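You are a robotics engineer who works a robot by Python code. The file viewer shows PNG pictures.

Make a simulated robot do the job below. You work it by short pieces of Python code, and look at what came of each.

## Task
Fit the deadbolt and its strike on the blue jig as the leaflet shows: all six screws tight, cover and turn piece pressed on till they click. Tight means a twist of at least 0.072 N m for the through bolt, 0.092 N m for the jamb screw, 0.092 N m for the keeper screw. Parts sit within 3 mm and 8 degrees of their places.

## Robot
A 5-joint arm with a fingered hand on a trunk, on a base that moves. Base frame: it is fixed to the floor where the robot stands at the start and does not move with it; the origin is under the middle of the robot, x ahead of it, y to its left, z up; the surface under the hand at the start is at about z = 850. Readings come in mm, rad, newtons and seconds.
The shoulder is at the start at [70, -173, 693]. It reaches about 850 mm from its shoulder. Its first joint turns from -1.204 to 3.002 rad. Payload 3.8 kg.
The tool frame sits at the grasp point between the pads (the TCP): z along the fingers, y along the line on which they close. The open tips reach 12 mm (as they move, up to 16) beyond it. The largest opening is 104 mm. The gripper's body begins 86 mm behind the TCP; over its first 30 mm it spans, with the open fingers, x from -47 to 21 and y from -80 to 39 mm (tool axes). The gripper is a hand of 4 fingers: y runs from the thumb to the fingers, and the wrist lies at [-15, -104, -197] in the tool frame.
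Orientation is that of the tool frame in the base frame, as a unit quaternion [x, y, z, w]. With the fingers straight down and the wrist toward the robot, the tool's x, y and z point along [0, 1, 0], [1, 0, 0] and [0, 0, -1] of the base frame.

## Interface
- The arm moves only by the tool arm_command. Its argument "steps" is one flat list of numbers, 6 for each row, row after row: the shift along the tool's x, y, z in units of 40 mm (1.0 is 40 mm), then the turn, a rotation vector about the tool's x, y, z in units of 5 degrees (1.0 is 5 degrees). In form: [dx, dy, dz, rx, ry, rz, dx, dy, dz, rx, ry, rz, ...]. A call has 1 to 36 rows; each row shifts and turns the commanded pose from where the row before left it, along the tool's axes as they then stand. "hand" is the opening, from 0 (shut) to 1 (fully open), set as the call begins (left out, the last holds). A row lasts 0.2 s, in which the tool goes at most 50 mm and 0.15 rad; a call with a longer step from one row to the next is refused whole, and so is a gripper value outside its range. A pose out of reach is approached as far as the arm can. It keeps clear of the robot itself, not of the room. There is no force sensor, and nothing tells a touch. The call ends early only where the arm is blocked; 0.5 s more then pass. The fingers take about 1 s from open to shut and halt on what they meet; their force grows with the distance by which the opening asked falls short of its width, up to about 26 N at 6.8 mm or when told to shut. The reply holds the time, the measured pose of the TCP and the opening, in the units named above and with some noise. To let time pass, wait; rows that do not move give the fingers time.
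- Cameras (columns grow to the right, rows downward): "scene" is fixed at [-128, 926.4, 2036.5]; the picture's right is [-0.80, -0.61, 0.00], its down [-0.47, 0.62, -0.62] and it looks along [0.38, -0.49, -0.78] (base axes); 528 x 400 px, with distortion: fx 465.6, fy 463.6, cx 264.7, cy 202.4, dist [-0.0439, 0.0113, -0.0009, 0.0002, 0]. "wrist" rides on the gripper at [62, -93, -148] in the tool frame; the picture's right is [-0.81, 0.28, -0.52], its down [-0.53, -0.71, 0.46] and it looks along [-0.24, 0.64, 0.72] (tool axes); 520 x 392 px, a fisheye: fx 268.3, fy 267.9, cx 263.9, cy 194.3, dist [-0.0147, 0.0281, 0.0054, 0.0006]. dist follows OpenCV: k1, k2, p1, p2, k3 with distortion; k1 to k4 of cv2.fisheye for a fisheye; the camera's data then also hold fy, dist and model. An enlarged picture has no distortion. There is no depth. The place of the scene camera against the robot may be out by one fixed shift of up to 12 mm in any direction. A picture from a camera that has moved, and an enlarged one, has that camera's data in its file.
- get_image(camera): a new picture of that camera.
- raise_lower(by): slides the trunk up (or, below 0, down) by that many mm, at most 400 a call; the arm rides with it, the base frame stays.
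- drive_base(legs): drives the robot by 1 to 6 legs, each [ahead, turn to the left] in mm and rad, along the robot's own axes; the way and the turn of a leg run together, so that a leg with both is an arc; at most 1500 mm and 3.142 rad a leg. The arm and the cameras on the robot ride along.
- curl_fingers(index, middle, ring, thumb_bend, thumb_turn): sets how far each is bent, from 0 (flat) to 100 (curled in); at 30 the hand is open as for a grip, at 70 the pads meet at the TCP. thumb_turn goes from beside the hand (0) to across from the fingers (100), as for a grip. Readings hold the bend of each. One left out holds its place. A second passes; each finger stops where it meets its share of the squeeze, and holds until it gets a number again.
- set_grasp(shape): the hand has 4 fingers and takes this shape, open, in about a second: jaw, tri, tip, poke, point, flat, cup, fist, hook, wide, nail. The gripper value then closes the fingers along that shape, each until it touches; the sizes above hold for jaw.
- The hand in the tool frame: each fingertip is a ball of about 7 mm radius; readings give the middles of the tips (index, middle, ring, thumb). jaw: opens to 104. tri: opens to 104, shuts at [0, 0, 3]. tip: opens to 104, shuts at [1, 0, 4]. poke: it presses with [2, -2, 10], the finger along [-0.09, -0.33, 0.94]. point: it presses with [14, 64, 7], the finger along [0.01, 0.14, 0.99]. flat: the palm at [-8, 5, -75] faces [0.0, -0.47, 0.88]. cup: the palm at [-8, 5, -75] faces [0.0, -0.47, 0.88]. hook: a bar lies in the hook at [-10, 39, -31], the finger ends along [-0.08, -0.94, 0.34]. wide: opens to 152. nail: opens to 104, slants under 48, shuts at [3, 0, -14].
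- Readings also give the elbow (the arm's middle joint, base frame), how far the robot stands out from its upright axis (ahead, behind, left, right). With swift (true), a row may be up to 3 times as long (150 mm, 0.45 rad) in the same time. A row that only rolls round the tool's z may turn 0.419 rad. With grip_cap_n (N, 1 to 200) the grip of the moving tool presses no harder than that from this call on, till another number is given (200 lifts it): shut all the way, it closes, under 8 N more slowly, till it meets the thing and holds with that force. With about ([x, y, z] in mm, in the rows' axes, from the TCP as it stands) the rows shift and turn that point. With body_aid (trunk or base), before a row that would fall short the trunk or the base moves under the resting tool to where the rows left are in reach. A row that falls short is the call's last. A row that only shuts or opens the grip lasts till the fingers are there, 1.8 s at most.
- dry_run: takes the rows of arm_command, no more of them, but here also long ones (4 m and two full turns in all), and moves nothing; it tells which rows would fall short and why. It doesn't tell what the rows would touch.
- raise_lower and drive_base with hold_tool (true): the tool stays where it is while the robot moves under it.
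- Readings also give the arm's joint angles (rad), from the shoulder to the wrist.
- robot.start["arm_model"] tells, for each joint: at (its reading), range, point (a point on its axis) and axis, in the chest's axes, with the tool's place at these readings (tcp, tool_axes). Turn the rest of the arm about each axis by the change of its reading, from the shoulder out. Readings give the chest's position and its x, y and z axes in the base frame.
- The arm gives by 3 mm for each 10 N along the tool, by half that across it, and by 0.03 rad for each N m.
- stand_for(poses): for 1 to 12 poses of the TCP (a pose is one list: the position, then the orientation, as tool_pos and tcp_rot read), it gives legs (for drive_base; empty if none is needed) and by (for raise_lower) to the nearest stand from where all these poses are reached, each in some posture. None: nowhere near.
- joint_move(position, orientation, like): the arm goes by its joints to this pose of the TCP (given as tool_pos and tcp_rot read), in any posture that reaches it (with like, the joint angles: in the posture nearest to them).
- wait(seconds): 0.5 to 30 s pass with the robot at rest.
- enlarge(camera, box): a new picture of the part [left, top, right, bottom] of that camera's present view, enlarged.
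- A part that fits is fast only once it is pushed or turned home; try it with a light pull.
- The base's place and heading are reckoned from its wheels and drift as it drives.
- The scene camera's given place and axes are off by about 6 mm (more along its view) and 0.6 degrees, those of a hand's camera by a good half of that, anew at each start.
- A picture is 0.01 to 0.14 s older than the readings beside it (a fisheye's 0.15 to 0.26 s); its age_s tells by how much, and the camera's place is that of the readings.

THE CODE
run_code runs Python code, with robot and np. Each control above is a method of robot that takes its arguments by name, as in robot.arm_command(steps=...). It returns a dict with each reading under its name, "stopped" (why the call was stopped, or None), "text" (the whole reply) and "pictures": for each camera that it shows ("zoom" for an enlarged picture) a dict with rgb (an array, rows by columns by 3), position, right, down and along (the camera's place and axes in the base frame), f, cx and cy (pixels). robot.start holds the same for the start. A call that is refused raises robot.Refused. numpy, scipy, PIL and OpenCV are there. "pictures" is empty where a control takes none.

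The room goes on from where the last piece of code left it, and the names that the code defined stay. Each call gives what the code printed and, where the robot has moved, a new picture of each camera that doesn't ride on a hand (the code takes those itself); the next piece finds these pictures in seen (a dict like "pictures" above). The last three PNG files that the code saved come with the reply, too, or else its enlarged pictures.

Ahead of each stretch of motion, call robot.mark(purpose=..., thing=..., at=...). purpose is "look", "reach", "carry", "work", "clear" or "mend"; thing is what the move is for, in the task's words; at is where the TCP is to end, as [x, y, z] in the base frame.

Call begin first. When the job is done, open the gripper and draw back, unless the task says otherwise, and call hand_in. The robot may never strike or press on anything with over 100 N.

Request:
begin()

```text
The code runs in /workdir/runs/start0.
time_s: 0.0
tool_pos: [564.8, -198.4, 980.2]
tcp_rot: [0.706, 0.708, 0.002, -0.002]
finger_gap: 103.8
shape: jaw
bend: [30.0, 30.0, 30.0, 30.0, 97.0]
fingertips: [[4.9, 57.6, 3.0], [-10.9, 59.0, 4.4], [-29.3, 59.3, -0.4], [-0.3, -59.4, 2.1]]
joint angles: [2.304, 0.07, 0.0, 0.353, 0.0, -2.011, -0.07]
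elbow: [299.7, -196.6, 942.1]
trunk travel left (down, up): [-146.0, 794.0]
robot x, y, heading: [-0.3, -2.2, 0.001]
stands out: [641.0, 272.0, 309.0, 309.0]
chest position: [0.5, -3.2, 693.2]
chest axes: [[1.0, 0.0001, 0.0], [-0.0001, 1.0, 0.0001], [0.0, -0.0001, 1.0]]
at 0 s; pictures: scene
```

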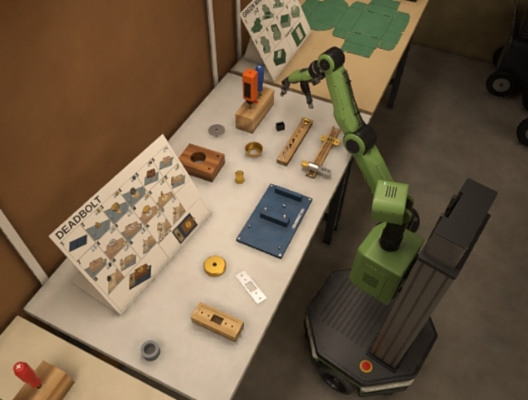

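```python
import json
print({k:v for k,v in robot.start.items() if k not in('pictures',)})
from PIL import Image
def sv(p,name,scale=1):
    im=Image.fromarray(p['rgb'])
    if scale!=1: im=im.resize((int(im.width*scale),int(im.height*scale)),Image.LANCZOS)
    im.save(name)
r=robot.enlarge(camera='scene',box=[40,125,220,320]); print(r['text']); p=r['pictures']['zoom']; print(p['rgb'].shape, {k:v for k,v in p.items() if k!='rgb'}); sv(p,'a.png')
r=robot.get_image(camera='wrist'); p=r['pictures']['wrist']; print({k:v for k,v in p.items() if k!='rgb'}); sv(p,'b.png',2)
```

```text
{'stopped': None, 'text': 'time_s: 0.0\ntool_pos: [564.8, -198.4, 980.2]\ntcp_rot: [0.706, 0.708, 0.002, -0.002]\nfinger_gap: 103.8\nshape: jaw\nbend: [30.0, 30.0, 30.0, 30.0, 97.0]\nfingertips: [[4.9, 57.6, 3.0], [-10.9, 59.0, 4.4], [-29.3, 59.3, -0.4], [-0.3, -59.4, 2.1]]\njoint angles: [2.304, 0.07, 0.0, 0.353, 0.0, -2.011, -0.07]\nelbow: [299.7, -196.6, 942.1]\ntrunk travel left (down, up): [-146.0, 794.0]\nrobot x, y, heading: [-0.3, -2.2, 0.001]\nstands out: [641.0, 272.0, 309.0, 309.0]\nchest position: [0.5, -3.2, 693.2]\nchest axes: [[1.0, 0.0001, 0.0], [-0.0001, 1.0, 0.0001], [0.0, -0.0001, 1.0]]', 'time_s': 0.0, 'tool_pos': [564.8, -198.4, 980.2], 'tcp_rot': [0.706, 0.708, 0.002, -0.002], 'finger_gap': 103.8, 'shape': 'jaw', 'bend': [30.0, 30.0, 30.0, 30.0, 97.0], 'fingertips': [[4.9, 57.6, 3.0], [-10.9, 59.0, 4.4], [-29.3, 59.3, -0.4], [-0.3, -59.4, 2.1]], 'joint angles': [2.304, 0.07, 0.0, 0.353, 0.0, -2.011, -0.07], 'elbow': [299.7, -196.6, 942.1], 'trunk travel left (down, up)': [-146.0, 794.0], 'robot x, y, heading': [-0.3, -2.2, 0.001], 'stands out': [641.0, 272.0, 309.0, 309.0], 'chest position': [0.5, -3.2, 693.2], 'chest axes': [[1.0, 0.0001, 0.0], [-0.0001, 1.0, 0.0001], [0.0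, -0.0001, 1.0]], 'arm_model': {'at': [2.30366, 0.06946, 0.0, 0.35203, 0.0, -2.0101, -0.06912], 'range': [[-1.15192, 2.96706], [-0.40143, 2.56563], [0.0, 0.0], [0.03491, 2.51327], [0.0, 0.0], [-2.00713, 2.00713], [-3.00197, 3.00197]], 'point': [[70.0, -100.3, 0.1], [70.0, -169.5, 0.1], [145.5, -176.5, 68.1], [301.9, -193.0, 248.7], [370.3, -199.6, 315.0], [460.0, -212.1, 485.1], [493.1, -211.8, 441.2]], 'axis': [[0.0, -1.0, 0.0001], [0.6691, -0.0001, -0.7432], [0.0, 0.0, 0.0], [-0.0515, -0.9976, -0.0462], [0.0, 0.0, 0.0], [-0.0515, -0.9976, -0.0462], [0.602, 0.0059, -0.7985]], 'slides': [False, False, False, False, False, False, False], 'tcp': [564.4, -195.8, 288.0], 'tool_axes': [[-0.0036, 1.0, 0.0047], [1.0, 0.0036, 0.0002], [0.0002, 0.0047, -1.0]]}}
2.01 times; it has an f, cx and cy of its own
(399, 528, 3) {'position': array([-128. ,  926.4, 2036.5]), 'right': array([-0.7961, -0.6051,  0.    ]), 'down': array([-0.4741,  0.6237, -0.6215]), 'along': array([ 0.3761, -0.4948, -0.7834]), 'f': 937.4, 'cx': 538.1, 'cy': 158.0, 'age_s': 0.092}
{'position': array([ 472.5, -138.5, 1129. ]), 'right': array([ 0.2786, -0.8111,  0.5142]), 'down': array([-0.7099, -0.5346, -0.4585]), 'along': array([ 0.6468, -0.2372, -0.7248]), 'f': 268.3, 'cx': 263.9, 'cy': 194.3, 'fy': 267.9, 'dist': array([-0.0147,  0.0281,  0.0054,  0.0006]), 'model': 'fisheye', 'age_s': 0.217}
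at 0 s; pictures: a.png, b.png
```

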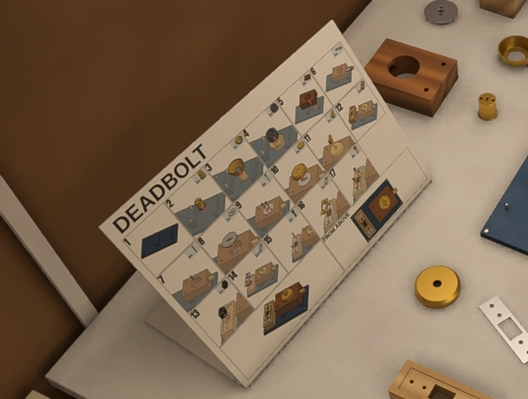

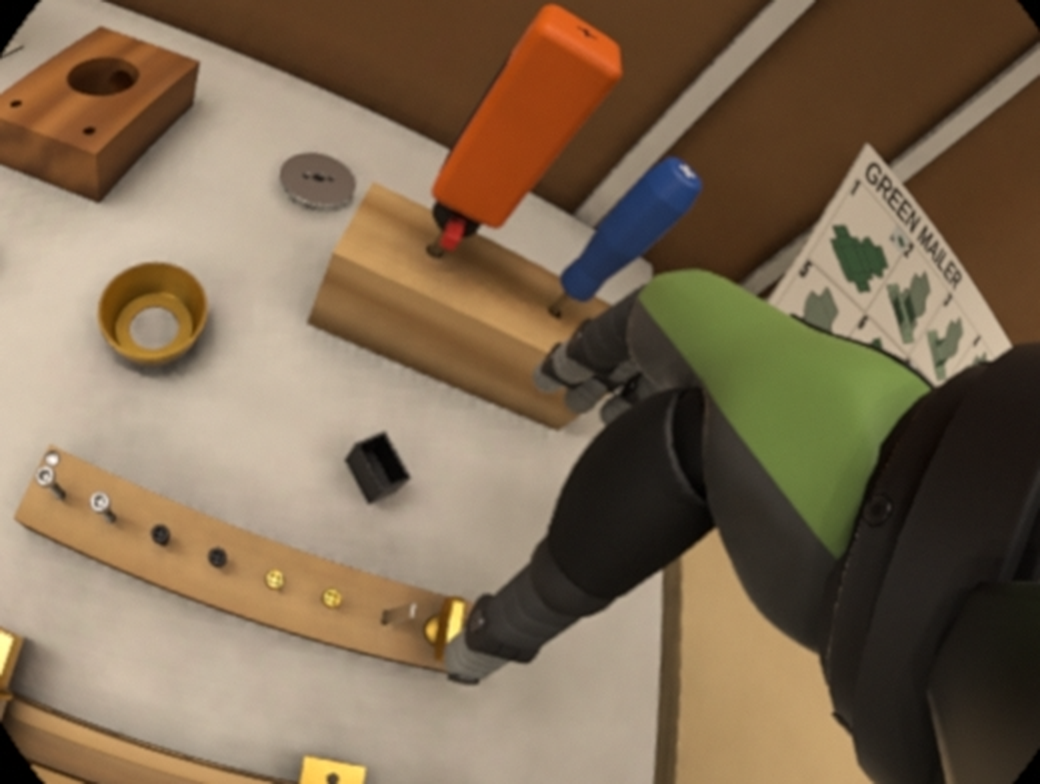

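```python
import cv2
from scipy.spatial.transform import Rotation as Rot
def Rc(p): return np.array([p['right'],p['down'],p['along']]).T
def proj(p,X):
    X=np.atleast_2d(np.asarray(X,float)); c=(X-p['position'])@Rc(p)
    x=c[:,0]/c[:,2]; y=c[:,1]/c[:,2]
    fy=p.get('fy',p['f'])
    if p.get('model')=='fisheye':
        r=np.hypot(c[:,0],c[:,1])+1e-12; th=np.arctan2(r,c[:,2]); k=p['dist']
        td=th*(1+k[0]*th**2+k[1]*th**4+k[2]*th**6+k[3]*th**8)
        x=c[:,0]/r*td; y=c[:,1]/r*td
    elif p.get('dist') is not None:
        k1,k2,p1,p2,k3=p['dist']; r2=x*x+y*y; d=1+k1*r2+k2*r2**2+k3*r2**3
        x,y=x*d+2*p1*x*y+p2*(r2+2*x*x), y*d+p1*(r2+2*y*y)+2*p2*x*y
    return np.stack([p['f']*x+p['cx'],fy*y+p['cy']],1)
def ray(p,u,v):
    fy=p.get('fy',p['f']); x=(u-p['cx'])/p['f']; y=(v-p['cy'])/fy
    if p.get('model')=='fisheye':
        td=np.hypot(x,y)+1e-12; k=p['dist']; th=td
        for i in range(20): th=td/(1+k[0]*th**2+k[1]*th**4+k[2]*th**6+k[3]*th**8)
        d=np.array([x/td*np.sin(th),y/td*np.sin(th),np.cos(th)])
    elif p.get('dist') is not None:
        q=cv2.undistortPoints(np.array([[[u,v]]],float),np.array([[p['f'],0,p['cx']],[0,fy,p['cy']],[0,0,1]]),np.array(p['dist']))[0,0]
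        d=np.array([q[0],q[1],1])
    else: d=np.array([x,y,1])
    d=Rc(p)@d; return d/np.linalg.norm(d)
def hit(p,u,v,z):
    d=ray(p,u,v); return p['position']+d*(z-p['position'][2])/d[2]
def zoom(cam,box): return robot.enlarge(camera=cam,box=[float(b) for b in box])['pictures']['zoom']
Z=[]
for (x,y) in [(45,200),(100,160),(130,130),(60,230),(110,200),(140,180),(80,255),(130,235),(85,175),(150,200)]:
    Z.append(zoom('scene',[x,y,x+88,y+66]))
print(Z[0]['f'],Z[0]['rgb'].shape)
# rectify: corners in the first enlarged picture
p0=dict(Z[0]); p0.update(f=937.4,cx=538.1,cy=158.0)
cor=np.array([[99,223],[333,19],[433,181],[247,388]],float)
W,H=1800,1270
Hm=cv2.getPerspectiveTransform(np.float32([[0,0],[W,0],[W,H],[0,H]]),np.float32(cor))
def rect(Z):
    acc=np.zeros((H,W,3));wt=np.zeros((H,W,1))
    for p in Z:
        s=p['f']/937.4
        A=np.array([[s,0,p['cx']-s*538.1],[0,s,p['cy']-s*158.0],[0,0,1]])
        M=A@Hm
        im=cv2.warpPerspective(p['rgb'].astype(np.float32),M,(W,H),flags=cv2.INTER_CUBIC|cv2.WARP_INVERSE_MAP)
        m=np.zeros(p['rgb'].shape[:2],np.float32); m[3:-3,3:-3]=1
        m=cv2.warpPerspective(m,M,(W,H),flags=cv2.INTER_NEAREST|cv2.WARP_INVERSE_MAP)[...,None]
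        acc+=im*m; wt+=m
    return np.clip(acc/np.maximum(wt,1e-6)*1.4,0,255).astype(np.uint8)
L=rect(Z); Image.fromarray(L).save('a.png')
```

```text
2733.9 (399, 528, 3)
at 0 s; pictures: a.png
```

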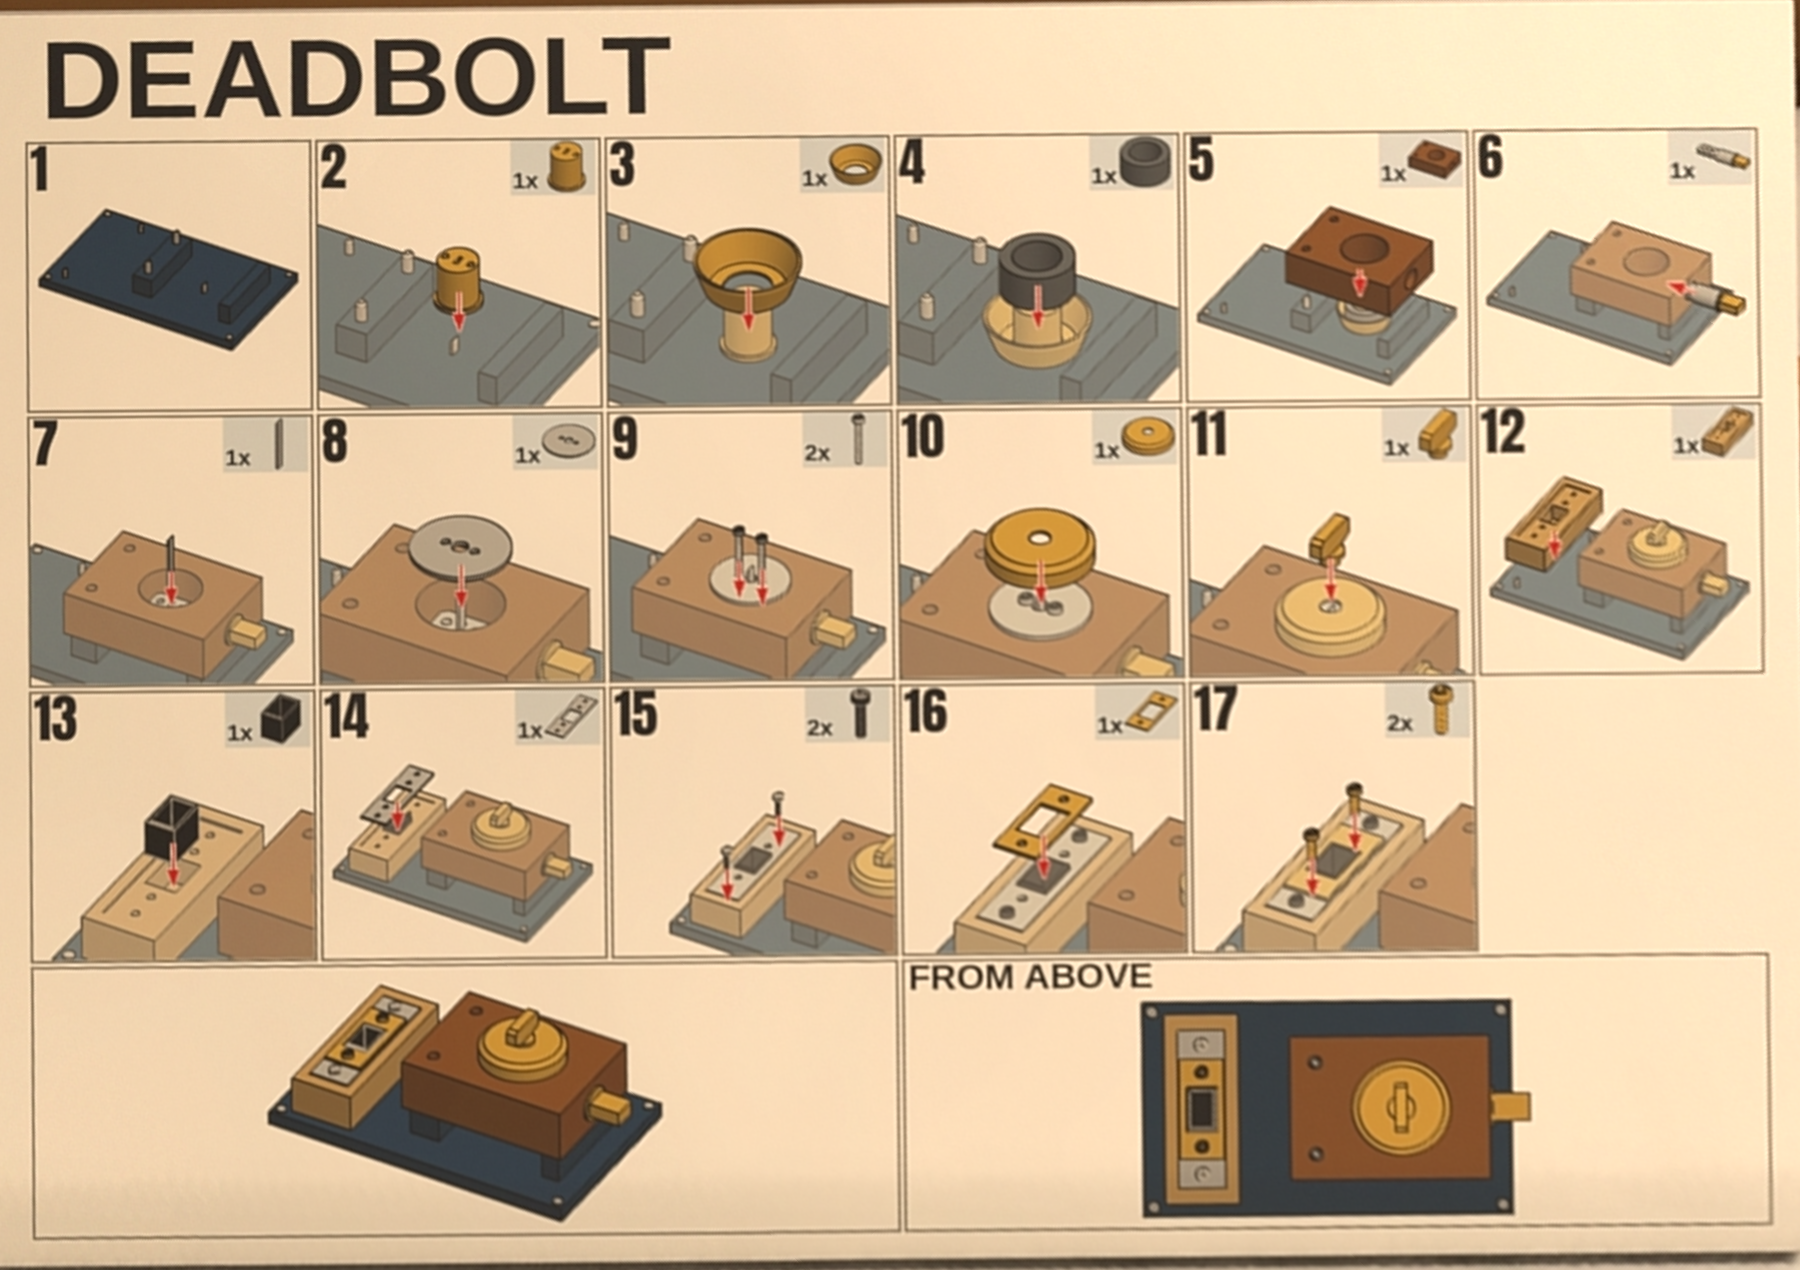

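```python
Image.fromarray(L).save('leaflet.png')
S0=robot.get_image(camera='scene')['pictures']['scene']
def mosaic(cam,box,s=6.0,base=None,n=1):
    # returns virtual pinhole picture covering box at s times
    b=base or robot.get_image(camera=cam)['pictures'][cam]
    x0,y0,x1,y1=box; w=86;h=64
    xs=np.arange(x0-2,x1,w-8); ys=np.arange(y0-2,y1,h-8)
    f=b['f']*s
    P=dict(position=b['position'],right=b['right'],down=b['down'],along=b['along'],f=f,cx=(b['cx']-x0)*s,cy=(b['cy']-y0)*s)
    Wd,Hd=int((x1-x0)*s),int((y1-y0)*s)
    acc=np.zeros((Hd,Wd,3));wt=np.zeros((Hd,Wd,1))
    for x in xs:
        for y in ys:
            x=min(max(x,0),528-w);y=min(max(y,0),400-h)
            for i in range(n):
                p=zoom(cam,[x,y,x+w,y+h])
                K1=np.array([[p['f'],0,p['cx']],[0,p['f'],p['cy']],[0,0,1]]);K0=np.array([[f,0,P['cx']],[0,f,P['cy']],[0,0,1]])
                M=K1@Rc(p).T@np.linalg.inv(Rc(P).T)@np.linalg.inv(K0)
                im=cv2.warpPerspective(p['rgb'].astype(np.float32),M,(Wd,Hd),flags=cv2.INTER_CUBIC|cv2.WARP_INVERSE_MAP)
                m=np.zeros(p['rgb'].shape[:2],np.float32); m[3:-3,3:-3]=1
                m=cv2.warpPerspective(m,M,(Wd,Hd),flags=cv2.INTER_NEAREST|cv2.WARP_INVERSE_MAP)[...,None]
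                acc+=im*m; wt+=m
    P['rgb']=np.clip(acc/np.maximum(wt,1e-6),0,255).astype(np.uint8)
    return P
MA=mosaic('scene',[170,55,360,200],8); sv(MA,'a.png')
MB=mosaic('scene',[130,175,330,370],7); sv(MB,'b.png')
```

```text
at 0 s; pictures: leaflet.png, a.png, b.png
```

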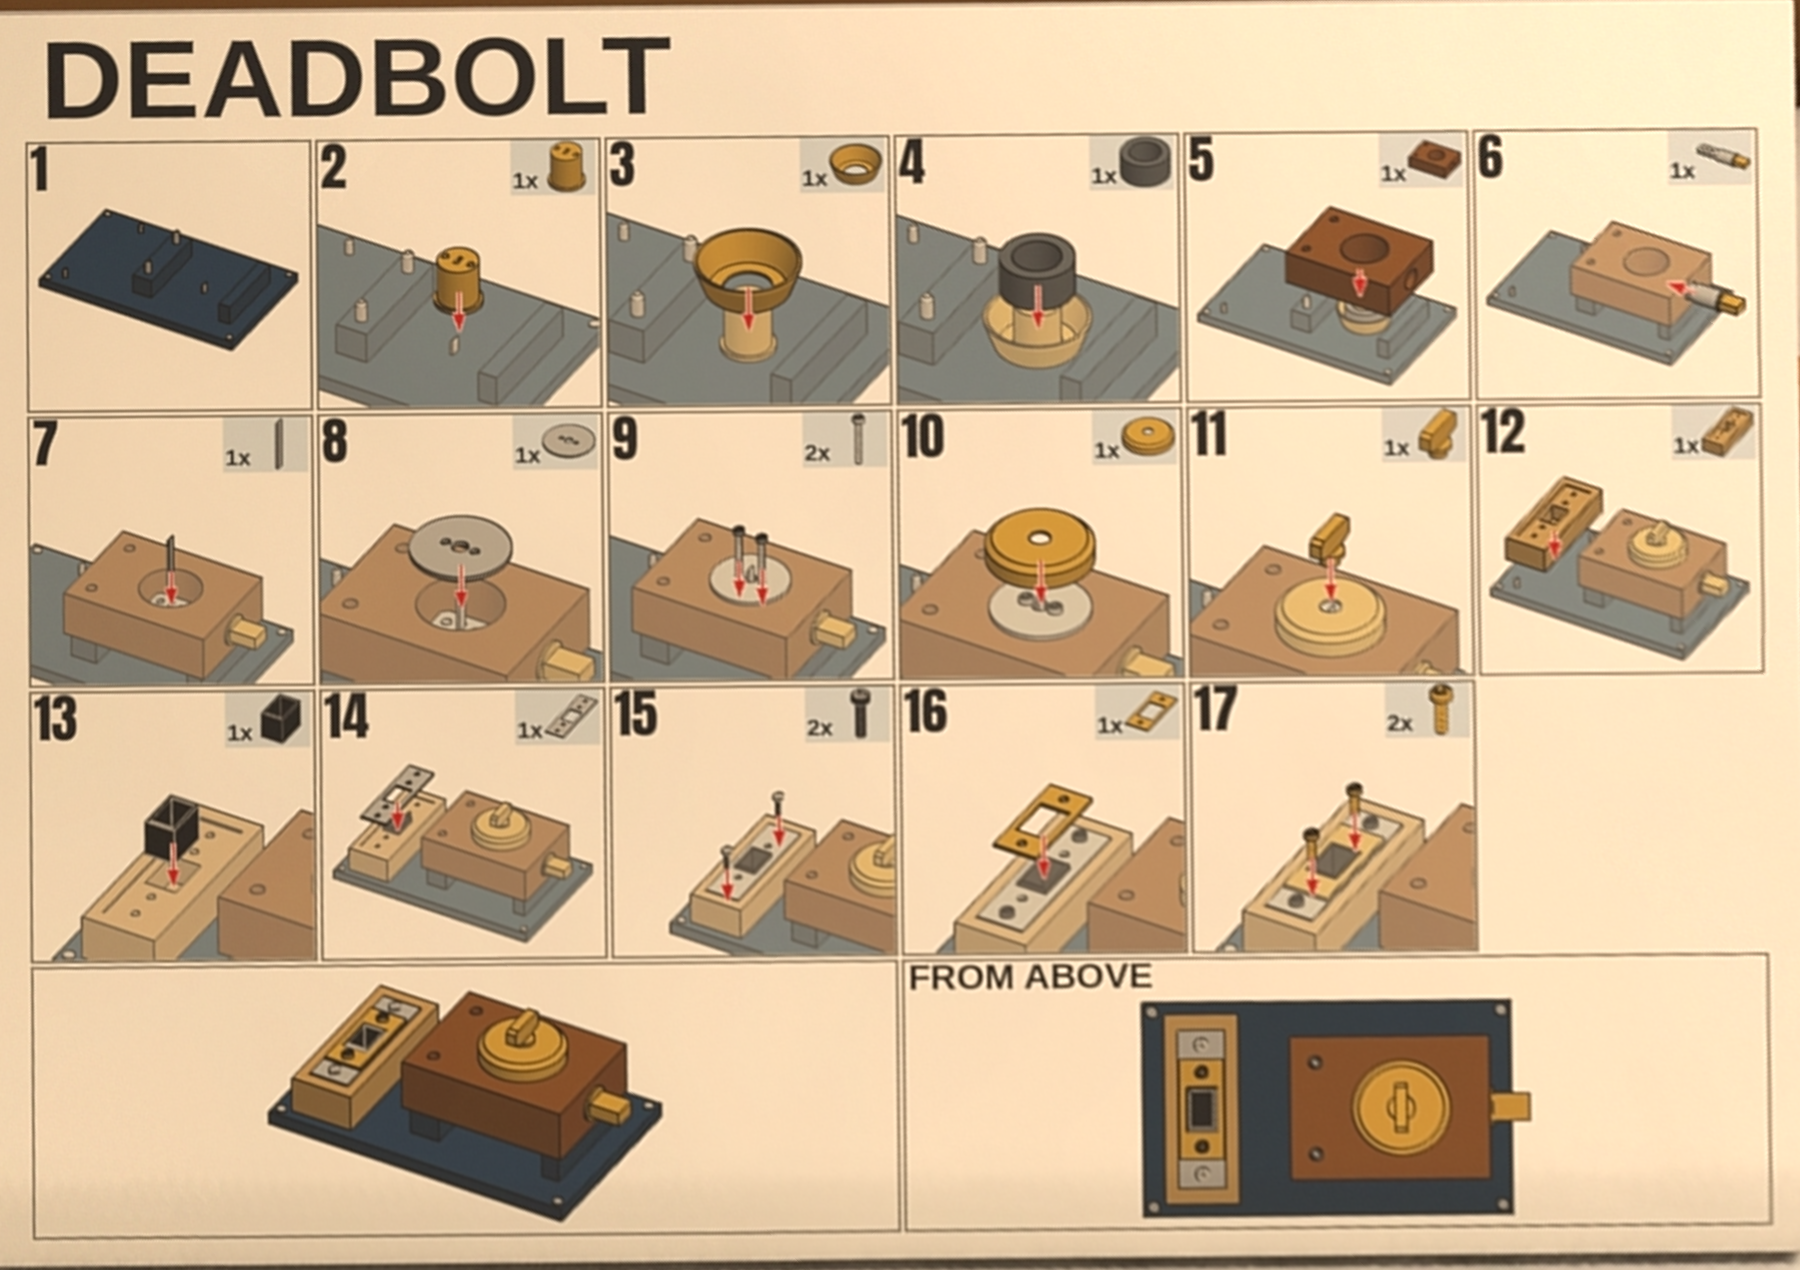

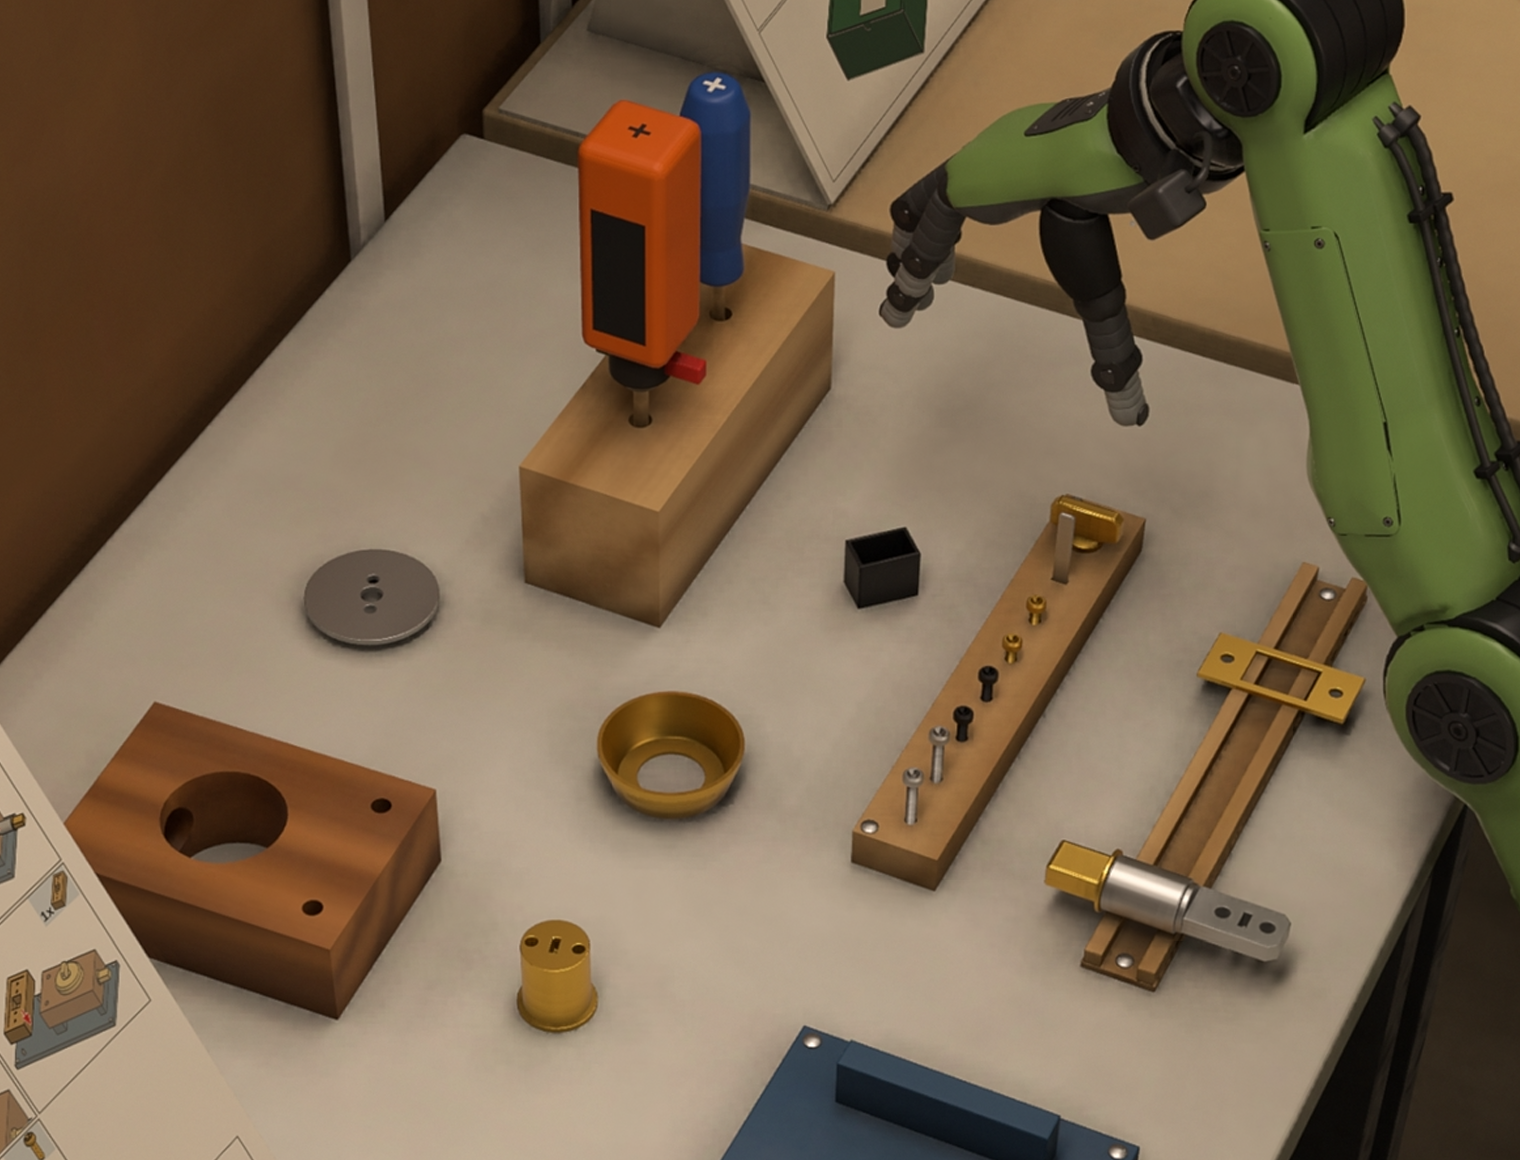

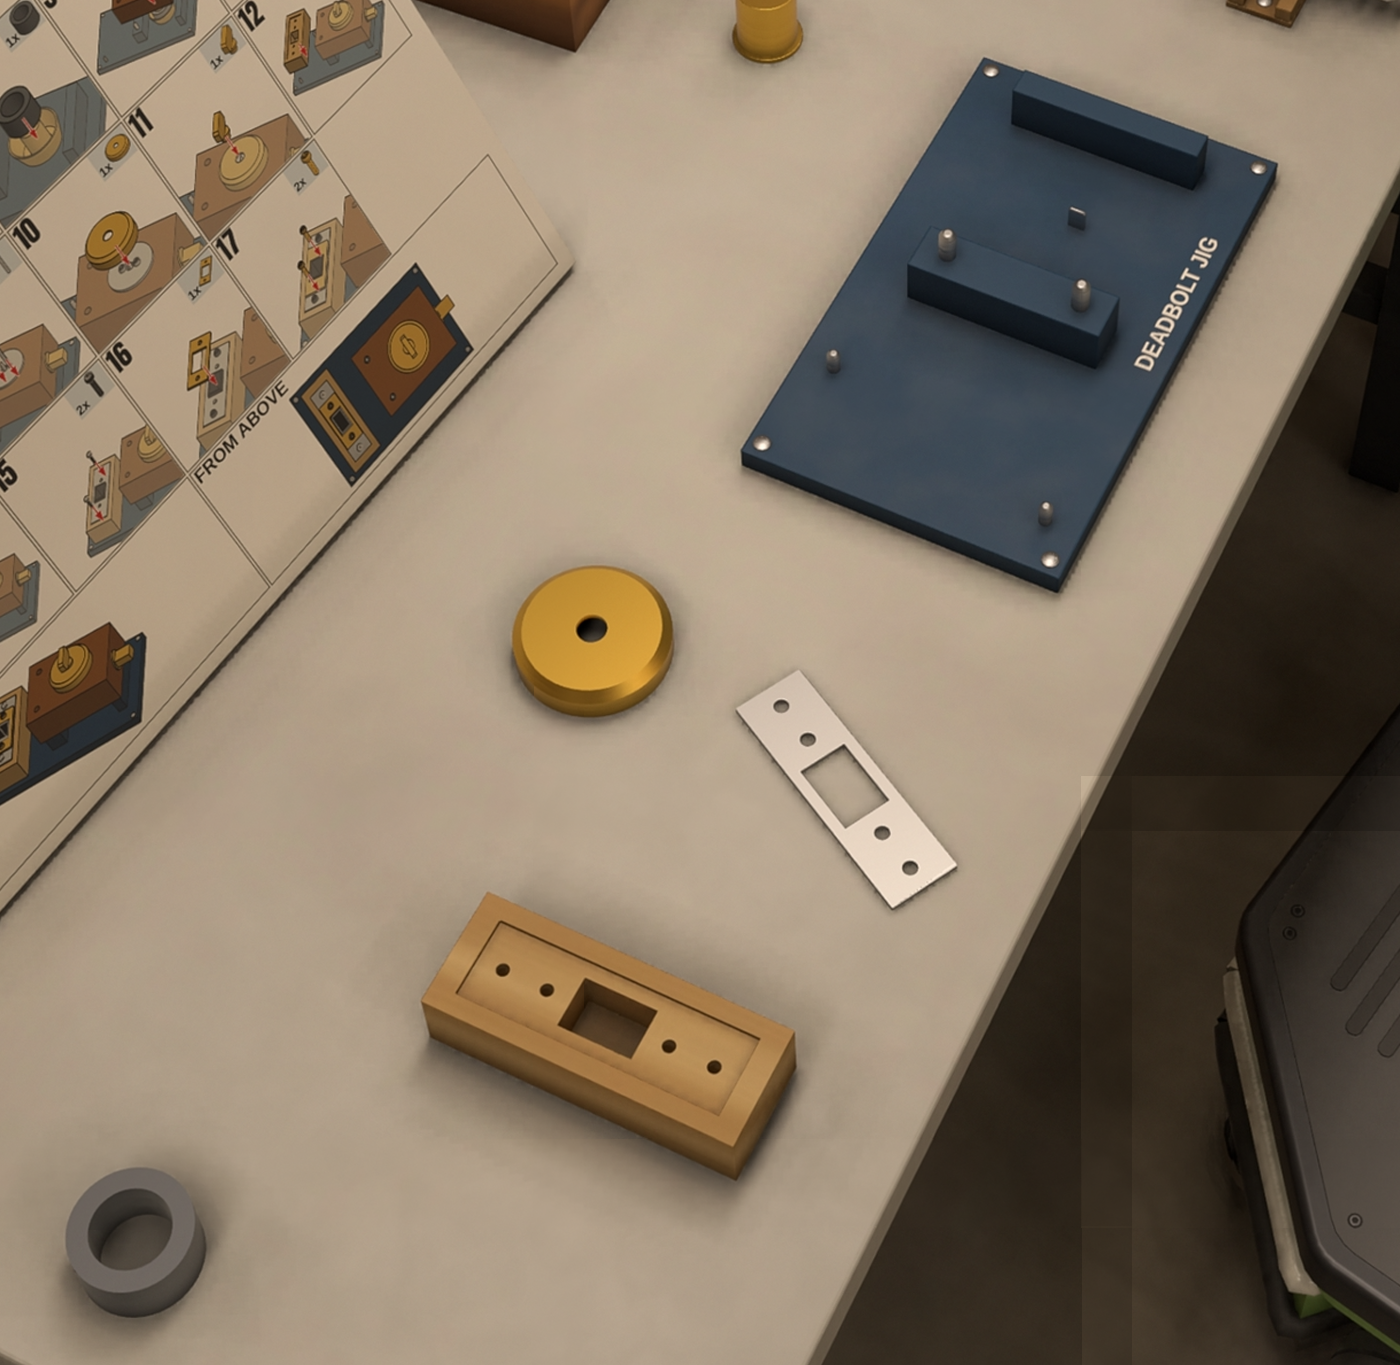

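```python
import time
np.set_printoptions(precision=2,suppress=True,linewidth=160)
def height(p,top,bot,zb=850):
    B=hit(p,*bot,zb); d=ray(p,*top); o=p['position']
    t=((B-o)[:2]@d[:2])/(d[:2]@d[:2]); T=o+t*d
    return B,T
for n,p,t,b in [('door',MA,(331,949),(337,1018)),('door2',MA,(436,791),(441,859)),('stand',MA,(659,512),(659,627)),('stand2',MA,(520,467),(525,582)),('stand3',MA,(834,272),(831,388)),('rack',MA,(936,860),(935,890)),('rack2',MA,(852,832),(852,861)),('box',MA,(857,565),(859,607)),('jig',MB,(1058,577),(1057,593)),('jig2',MB,(742,451),(743,465)),('jamb',MB,(735,1146),(737,1180)),('jamb2',MB,(422,1001),(430,1037))]:
    print(n,*height(p,t,b))
def H_(n,p,pts,z): 
    X=np.array([hit(p,*q,z) for q in pts]); print(n,X[:,:2].round(1).tolist())
H_('jig',MB,[(983,58),(1278,162),(1058,577),(742,451)],860)
H_('jigscr',MB,[(991,71),(1258,168),(1050,560),(762,443)],861)
H_('key',MB,[(1069,221),(1085,228)],860)
H_('jpins',MB,[(834,369),(1045,522)],860)
H_('door',MA,[(155,702),(436,791),(331,949),(224,817),(381,805),(312,908)],890)
H_('cyl',MA,[(557,1000),(517,1000),(598,1000)],852)
H_('collar',MA,[(671,748),(598,748),(745,748)],868)
H_('ring',MB,[(131,1229),(67,1237),(195,1221)],876)
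H_('cover',MB,[(592,628),(513,645),(674,640)],865)
H_('plate',MA,[(372,595),(304,598),(440,593),(373,579),(370,609)],855)
H_('reinf',MB,[(798,670),(957,867),(893,908),(736,711)],852)
H_('jamb',MB,[(488,892),(796,1034),(735,1146),(422,1001)],880)
H_('box',MA,[(845,540),(906,528),(920,553),(857,565)],874)
H_('rack',MA,[(911,822),(937,781),(963,739),(988,699),(1012,660),(1036,623),(1060,580),(1085,543)],866)
H_('keeper',MA,[(1222,632),(1364,678),(1343,720),(1199,673)],864)
H_('latch',MA,[(1052,860),(1290,940),(1244,919)],875)
H_('drivers',MA,[(640,420),(720,314)],910)
H_('tableedge',MB,[(1400,170),(810,1360)],850)
```

```text
door [635.05 215.19 850.  ] [634.13 214.2  893.12]
door2 [659.54 118.6  850.  ] [659.07 118.14 892.12]
stand [674.36 -54.1  850.  ] [673.24 -55.01 919.52]
stand2 [742.81 -40.17 850.  ] [741.96 -40.93 919.38]
stand3 [ 711.93 -237.92  850.  ] [ 711.65 -238.12  919.84]
rack [477.23   3.14 850.  ] [477.46   3.29 868.86]
rack2 [516.06  11.04 850.  ] [516.35  11.25 868.2 ]
box [ 608.91 -120.67  850.  ] [ 610.11 -119.82  875.86]
jig [271.96 320.38 850.  ] [271.9  320.34 862.81]
jig2 [419.01 350.68 850.  ] [418.94 350.62 860.89]
jamb [217.08 599.86 850.  ] [216.48 599.23 882.14]
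jamb2 [347.36 627.65 850.  ] [346.87 626.87 881.78]
jig [[470.8, 107.0], [323.7, 75.1], [272.9, 318.9], [419.4, 350.2]]
jigscr [[462.4, 111.9], [328.7, 84.5], [280.1, 314.7], [414.6, 342.2]]
key [[380.6, 162.0], [372.4, 160.8]]
jpins [[414.7, 292.0], [293.4, 300.1]]
door [[793.5, 149.6], [660.5, 116.6], [636.2, 212.3], [722.4, 183.0], [673.8, 137.2], [657.7, 199.8]]
cyl [[566.5, 152.6], [579.9, 162.8], [552.7, 142.2]]
collar [[610.3, 18.3], [635.9, 37.7], [584.3, -1.5]]
ring [[372.9, 754.2], [389.3, 770.3], [356.6, 738.1]]
cover [[410.5, 458.4], [431.2, 484.3], [379.8, 442.2]]
plate [[789.9, 13.5], [813.6, 34.1], [765.7, -6.5], [796.6, 5.0], [784.4, 21.2]]
reinf [[335.1, 416.6], [228.4, 448.3], [237.8, 477.7], [343.3, 447.1]]
jamb [[358.0, 577.8], [226.6, 551.1], [217.1, 598.6], [347.6, 626.4]]
box [[625.7, -131.8], [608.1, -155.5], [593.0, -145.6], [611.3, -121.5]]
rack [[500.7, -10.8], [506.2, -37.8], [512.1, -65.9], [517.7, -93.2], [523.5, -120.3], [528.6, -146.8], [536.1, -177.0], [541.0, -204.8]]
keeper [[459.0, -194.9], [391.9, -208.3], [385.3, -179.8], [452.7, -166.1]]
latch [[434.8, -21.8], [329.4, -44.3], [351.1, -42.7]]
drivers [[726.0, -107.6], [743.3, -190.5]]
tableedge [[279.5, 37.4], [153.4, 635.6]]
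at 0 s; pictures: none, as the robot has not moved
```

```python
am=robot.start['arm_model']
JI=[0,1,3,5,6]
q0=np.array(am['at'])[JI]; JP=np.array(am['point'])[JI]; JA=np.array(am['axis'])[JI]; JA/=np.linalg.norm(JA,axis=1)[:,None]
QR=np.array(am['range'])[JI]
T0=np.array(am['tcp']); R0=Rot.from_matrix(np.array(am['tool_axes']).T).as_matrix()
def rodr(a,t):
    K=np.array([[0,-a[2],a[1]],[a[2],0,-a[0]],[-a[1],a[0],0]]); return np.eye(3)+np.sin(t)*K+(1-np.cos(t))*K@K
def Rz(d): return rodr([0,0,1],np.radians(d))
def Rx(d): return rodr([1,0,0],np.radians(d))
def Ry(d): return rodr([0,1,0],np.radians(d))
def fkc(q,full=False):
    R=np.eye(3);t=np.zeros(3);pts=[];ax=[]
    for i in range(5):
        pts.append(R@JP[i]+t); ax.append(R@JA[i])
        Ri=rodr(JA[i],q[i]-q0[i]); t=t+R@(JP[i]-Ri@JP[i]); R=R@Ri
    if full: return R@T0+t,R@R0,np.array(pts),np.array(ax)
    return R@T0+t,R@R0
print(fkc(np.zeros(5),True))
print('roll axis in tool',R0.T@JA[4], 'wrist pt in tool',R0.T@(JP[3]-T0), R0.T@(JP[4]-T0))
RD=np.array([[0,1,0],[1,0,0],[0,0,-1.]]).T
def Rdown(yaw): return Rz(yaw)@RD
for name,rows in [('yaw+20',[0,0,0,0,0,-4]),('yaw-20',[0,0,0,0,0,4]),('left200',[5,0,0,0,0,0]),('left+yaw',[8,0,1,0,0,-8])]:
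    print(name,robot.dry_run(steps=rows)['text'])
print([m for m in dir(robot) if not m.startswith('_')])
```

```text
(array([  34.75, -154.46, -843.2 ]), array([[ 0. ,  0.8, -0.6],
       [ 1. ,  0. ,  0. ],
       [ 0. , -0.6, -0.8]]), array([[  70.  , -100.3 ,    0.1 ],
       [  69.99, -169.5 ,    0.11],
       [  99.63, -169.5 , -339.38],
       [  70.  , -169.47, -622.87],
       [  70.01, -169.49, -677.85]]), array([[ 0., -1.,  0.],
       [-1., -0., -0.],
       [ 0., -1., -0.],
       [ 0., -1., -0.],
       [ 0.,  0., -1.]]))
roll axis in tool [-0.   0.6  0.8] wrist pt in tool [ -15.   -104.42 -197.19] [ -15.02  -71.33 -153.29]
yaw+20 would fall short: row 1 (row 1: joint 3 at its end (1 is at the shoulder); short by 1.0 mm and 0.297 rad; no clear posture reaches the last pose from here; with body_aid the robot looks for a place from which the rows are in reach)
fingertips at the last pose, as now bent (base frame): [[617.0, -174.0, 978.0], [624.0, -189.0, 977.0], [629.0, -205.0, 981.0], [509.0, -220.0, 979.0]]
yaw-20 would fall short: row 1 (row 1: joint 4 at its end (1 is at the shoulder); short by 1.0 mm and 0.314 rad; no clear posture reaches the last pose from here; with body_aid the robot looks for a place from which the rows are in reach)
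fingertips at the last pose, as now bent (base frame): [[621.0, -213.0, 978.0], [616.0, -230.0, 977.0], [610.0, -246.0, 981.0], [509.0, -179.0, 979.0]]
left200 would fall short: row 1 (row 1: joint 4 at its end (1 is at the shoulder); short by 87.0 mm and 0.017 rad; no clear posture reaches the last pose from here; with body_aid the robot looks for a place from which the rows are in reach)
fingertips at the last pose, as now bent (base frame): [[622.0, 7.0, 979.0], [623.0, -10.0, 978.0], [623.0, -27.0, 982.0], [505.0, 1.0, 980.0]]
left+yaw would fall short: row 1 (row 1: joint 3 at its end (1 is at the shoulder); short by 301.0 mm and 0.663 rad; no clear posture reaches the last pose from here; with body_aid the robot looks for a place from which the rows are in reach)
fingertips at the last pose, as now bent (base frame): [[604.0, 163.0, 940.0], [615.0, 151.0, 939.0], [626.0, 138.0, 943.0], [518.0, 83.0, 941.0]]
['Refused', 'start']
at 0 s; pictures: scene
```

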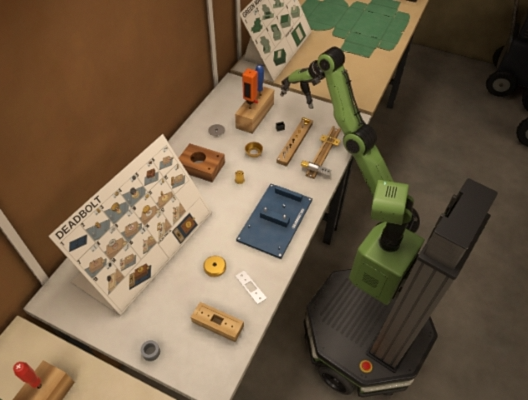

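```python
def tile(ps,name,cols=2,scale=1.0):
    ims=[Image.fromarray(p['rgb'] if isinstance(p,dict) else p) for p in ps]
    ims=[i.resize((int(i.width*scale),int(i.height*scale)),Image.LANCZOS) for i in ims]
    w=max(i.width for i in ims);h=max(i.height for i in ims);rows=(len(ims)+cols-1)//cols
    o=Image.new('RGB',(w*cols,h*rows))
    for k,i in enumerate(ims): o.paste(i,((k%cols)*w,(k//cols)*h))
    o.save(name)
W0=robot.get_image(camera='wrist')['pictures']['wrist']
W0z=[zoom('wrist',b) for b in ([180,0,380,160],[190,80,276,145],[10,215,130,305],[130,265,250,355],[120,60,206,125],[30,115,130,190])]
tile(W0z,'a.png',3,1.1)
for p in W0z: print({k:v for k,v in p.items() if k!='rgb'},p['rgb'].shape)
sv(mosaic('scene',[280,150,520,400],5),'b.png')
```

```text
{'position': array([ 472.5, -138.5, 1129. ]), 'right': array([ 0.28, -0.81,  0.51]), 'down': array([-0.71, -0.53, -0.46]), 'along': array([ 0.65, -0.24, -0.72]), 'f': 536.7, 'cx': 213.0, 'cy': 551.4, 'age_s': 0.217} (520, 520, 3)
{'position': array([ 472.5, -138.5, 1129. ]), 'right': array([ 0.28, -0.81,  0.51]), 'down': array([-0.71, -0.53, -0.46]), 'along': array([ 0.65, -0.24, -0.72]), 'f': 1482.0, 'cx': 448.1, 'cy': 745.0, 'age_s': 0.217} (520, 520, 3)
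{'position': array([ 472.5, -138.5, 1129. ]), 'right': array([ 0.28, -0.81,  0.51]), 'down': array([-0.71, -0.53, -0.46]), 'along': array([ 0.65, -0.24, -0.72]), 'f': 567.2, 'cx': 830.5, 'cy': 54.3, 'age_s': 0.217} (520, 520, 3)
{'position': array([ 472.5, -138.5, 1129. ]), 'right': array([ 0.28, -0.81,  0.51]), 'down': array([-0.71, -0.53, -0.46]), 'along': array([ 0.65, -0.24, -0.72]), 'f': 900.8, 'cx': 567.7, 'cy': -203.5, 'age_s': 0.217} (520, 520, 3)
{'position': array([ 472.5, -138.5, 1129. ]), 'right': array([ 0.28, -0.81,  0.51]), 'down': array([-0.71, -0.53, -0.46]), 'along': array([ 0.65, -0.24, -0.72]), 'f': 1199.0, 'cx': 789.0, 'cy': 790.1, 'age_s': 0.217} (520, 520, 3)
{'position': array([ 472.5, -138.5, 1129. ]), 'right': array([ 0.28, -0.81,  0.51]), 'down': array([-0.71, -0.53, -0.46]), 'along': array([ 0.65, -0.24, -0.72]), 'f': 771.0, 'cx': 940.9, 'cy': 426.4, 'age_s': 0.217} (520, 520, 3)
at 0 s; pictures: a.png, b.png
```

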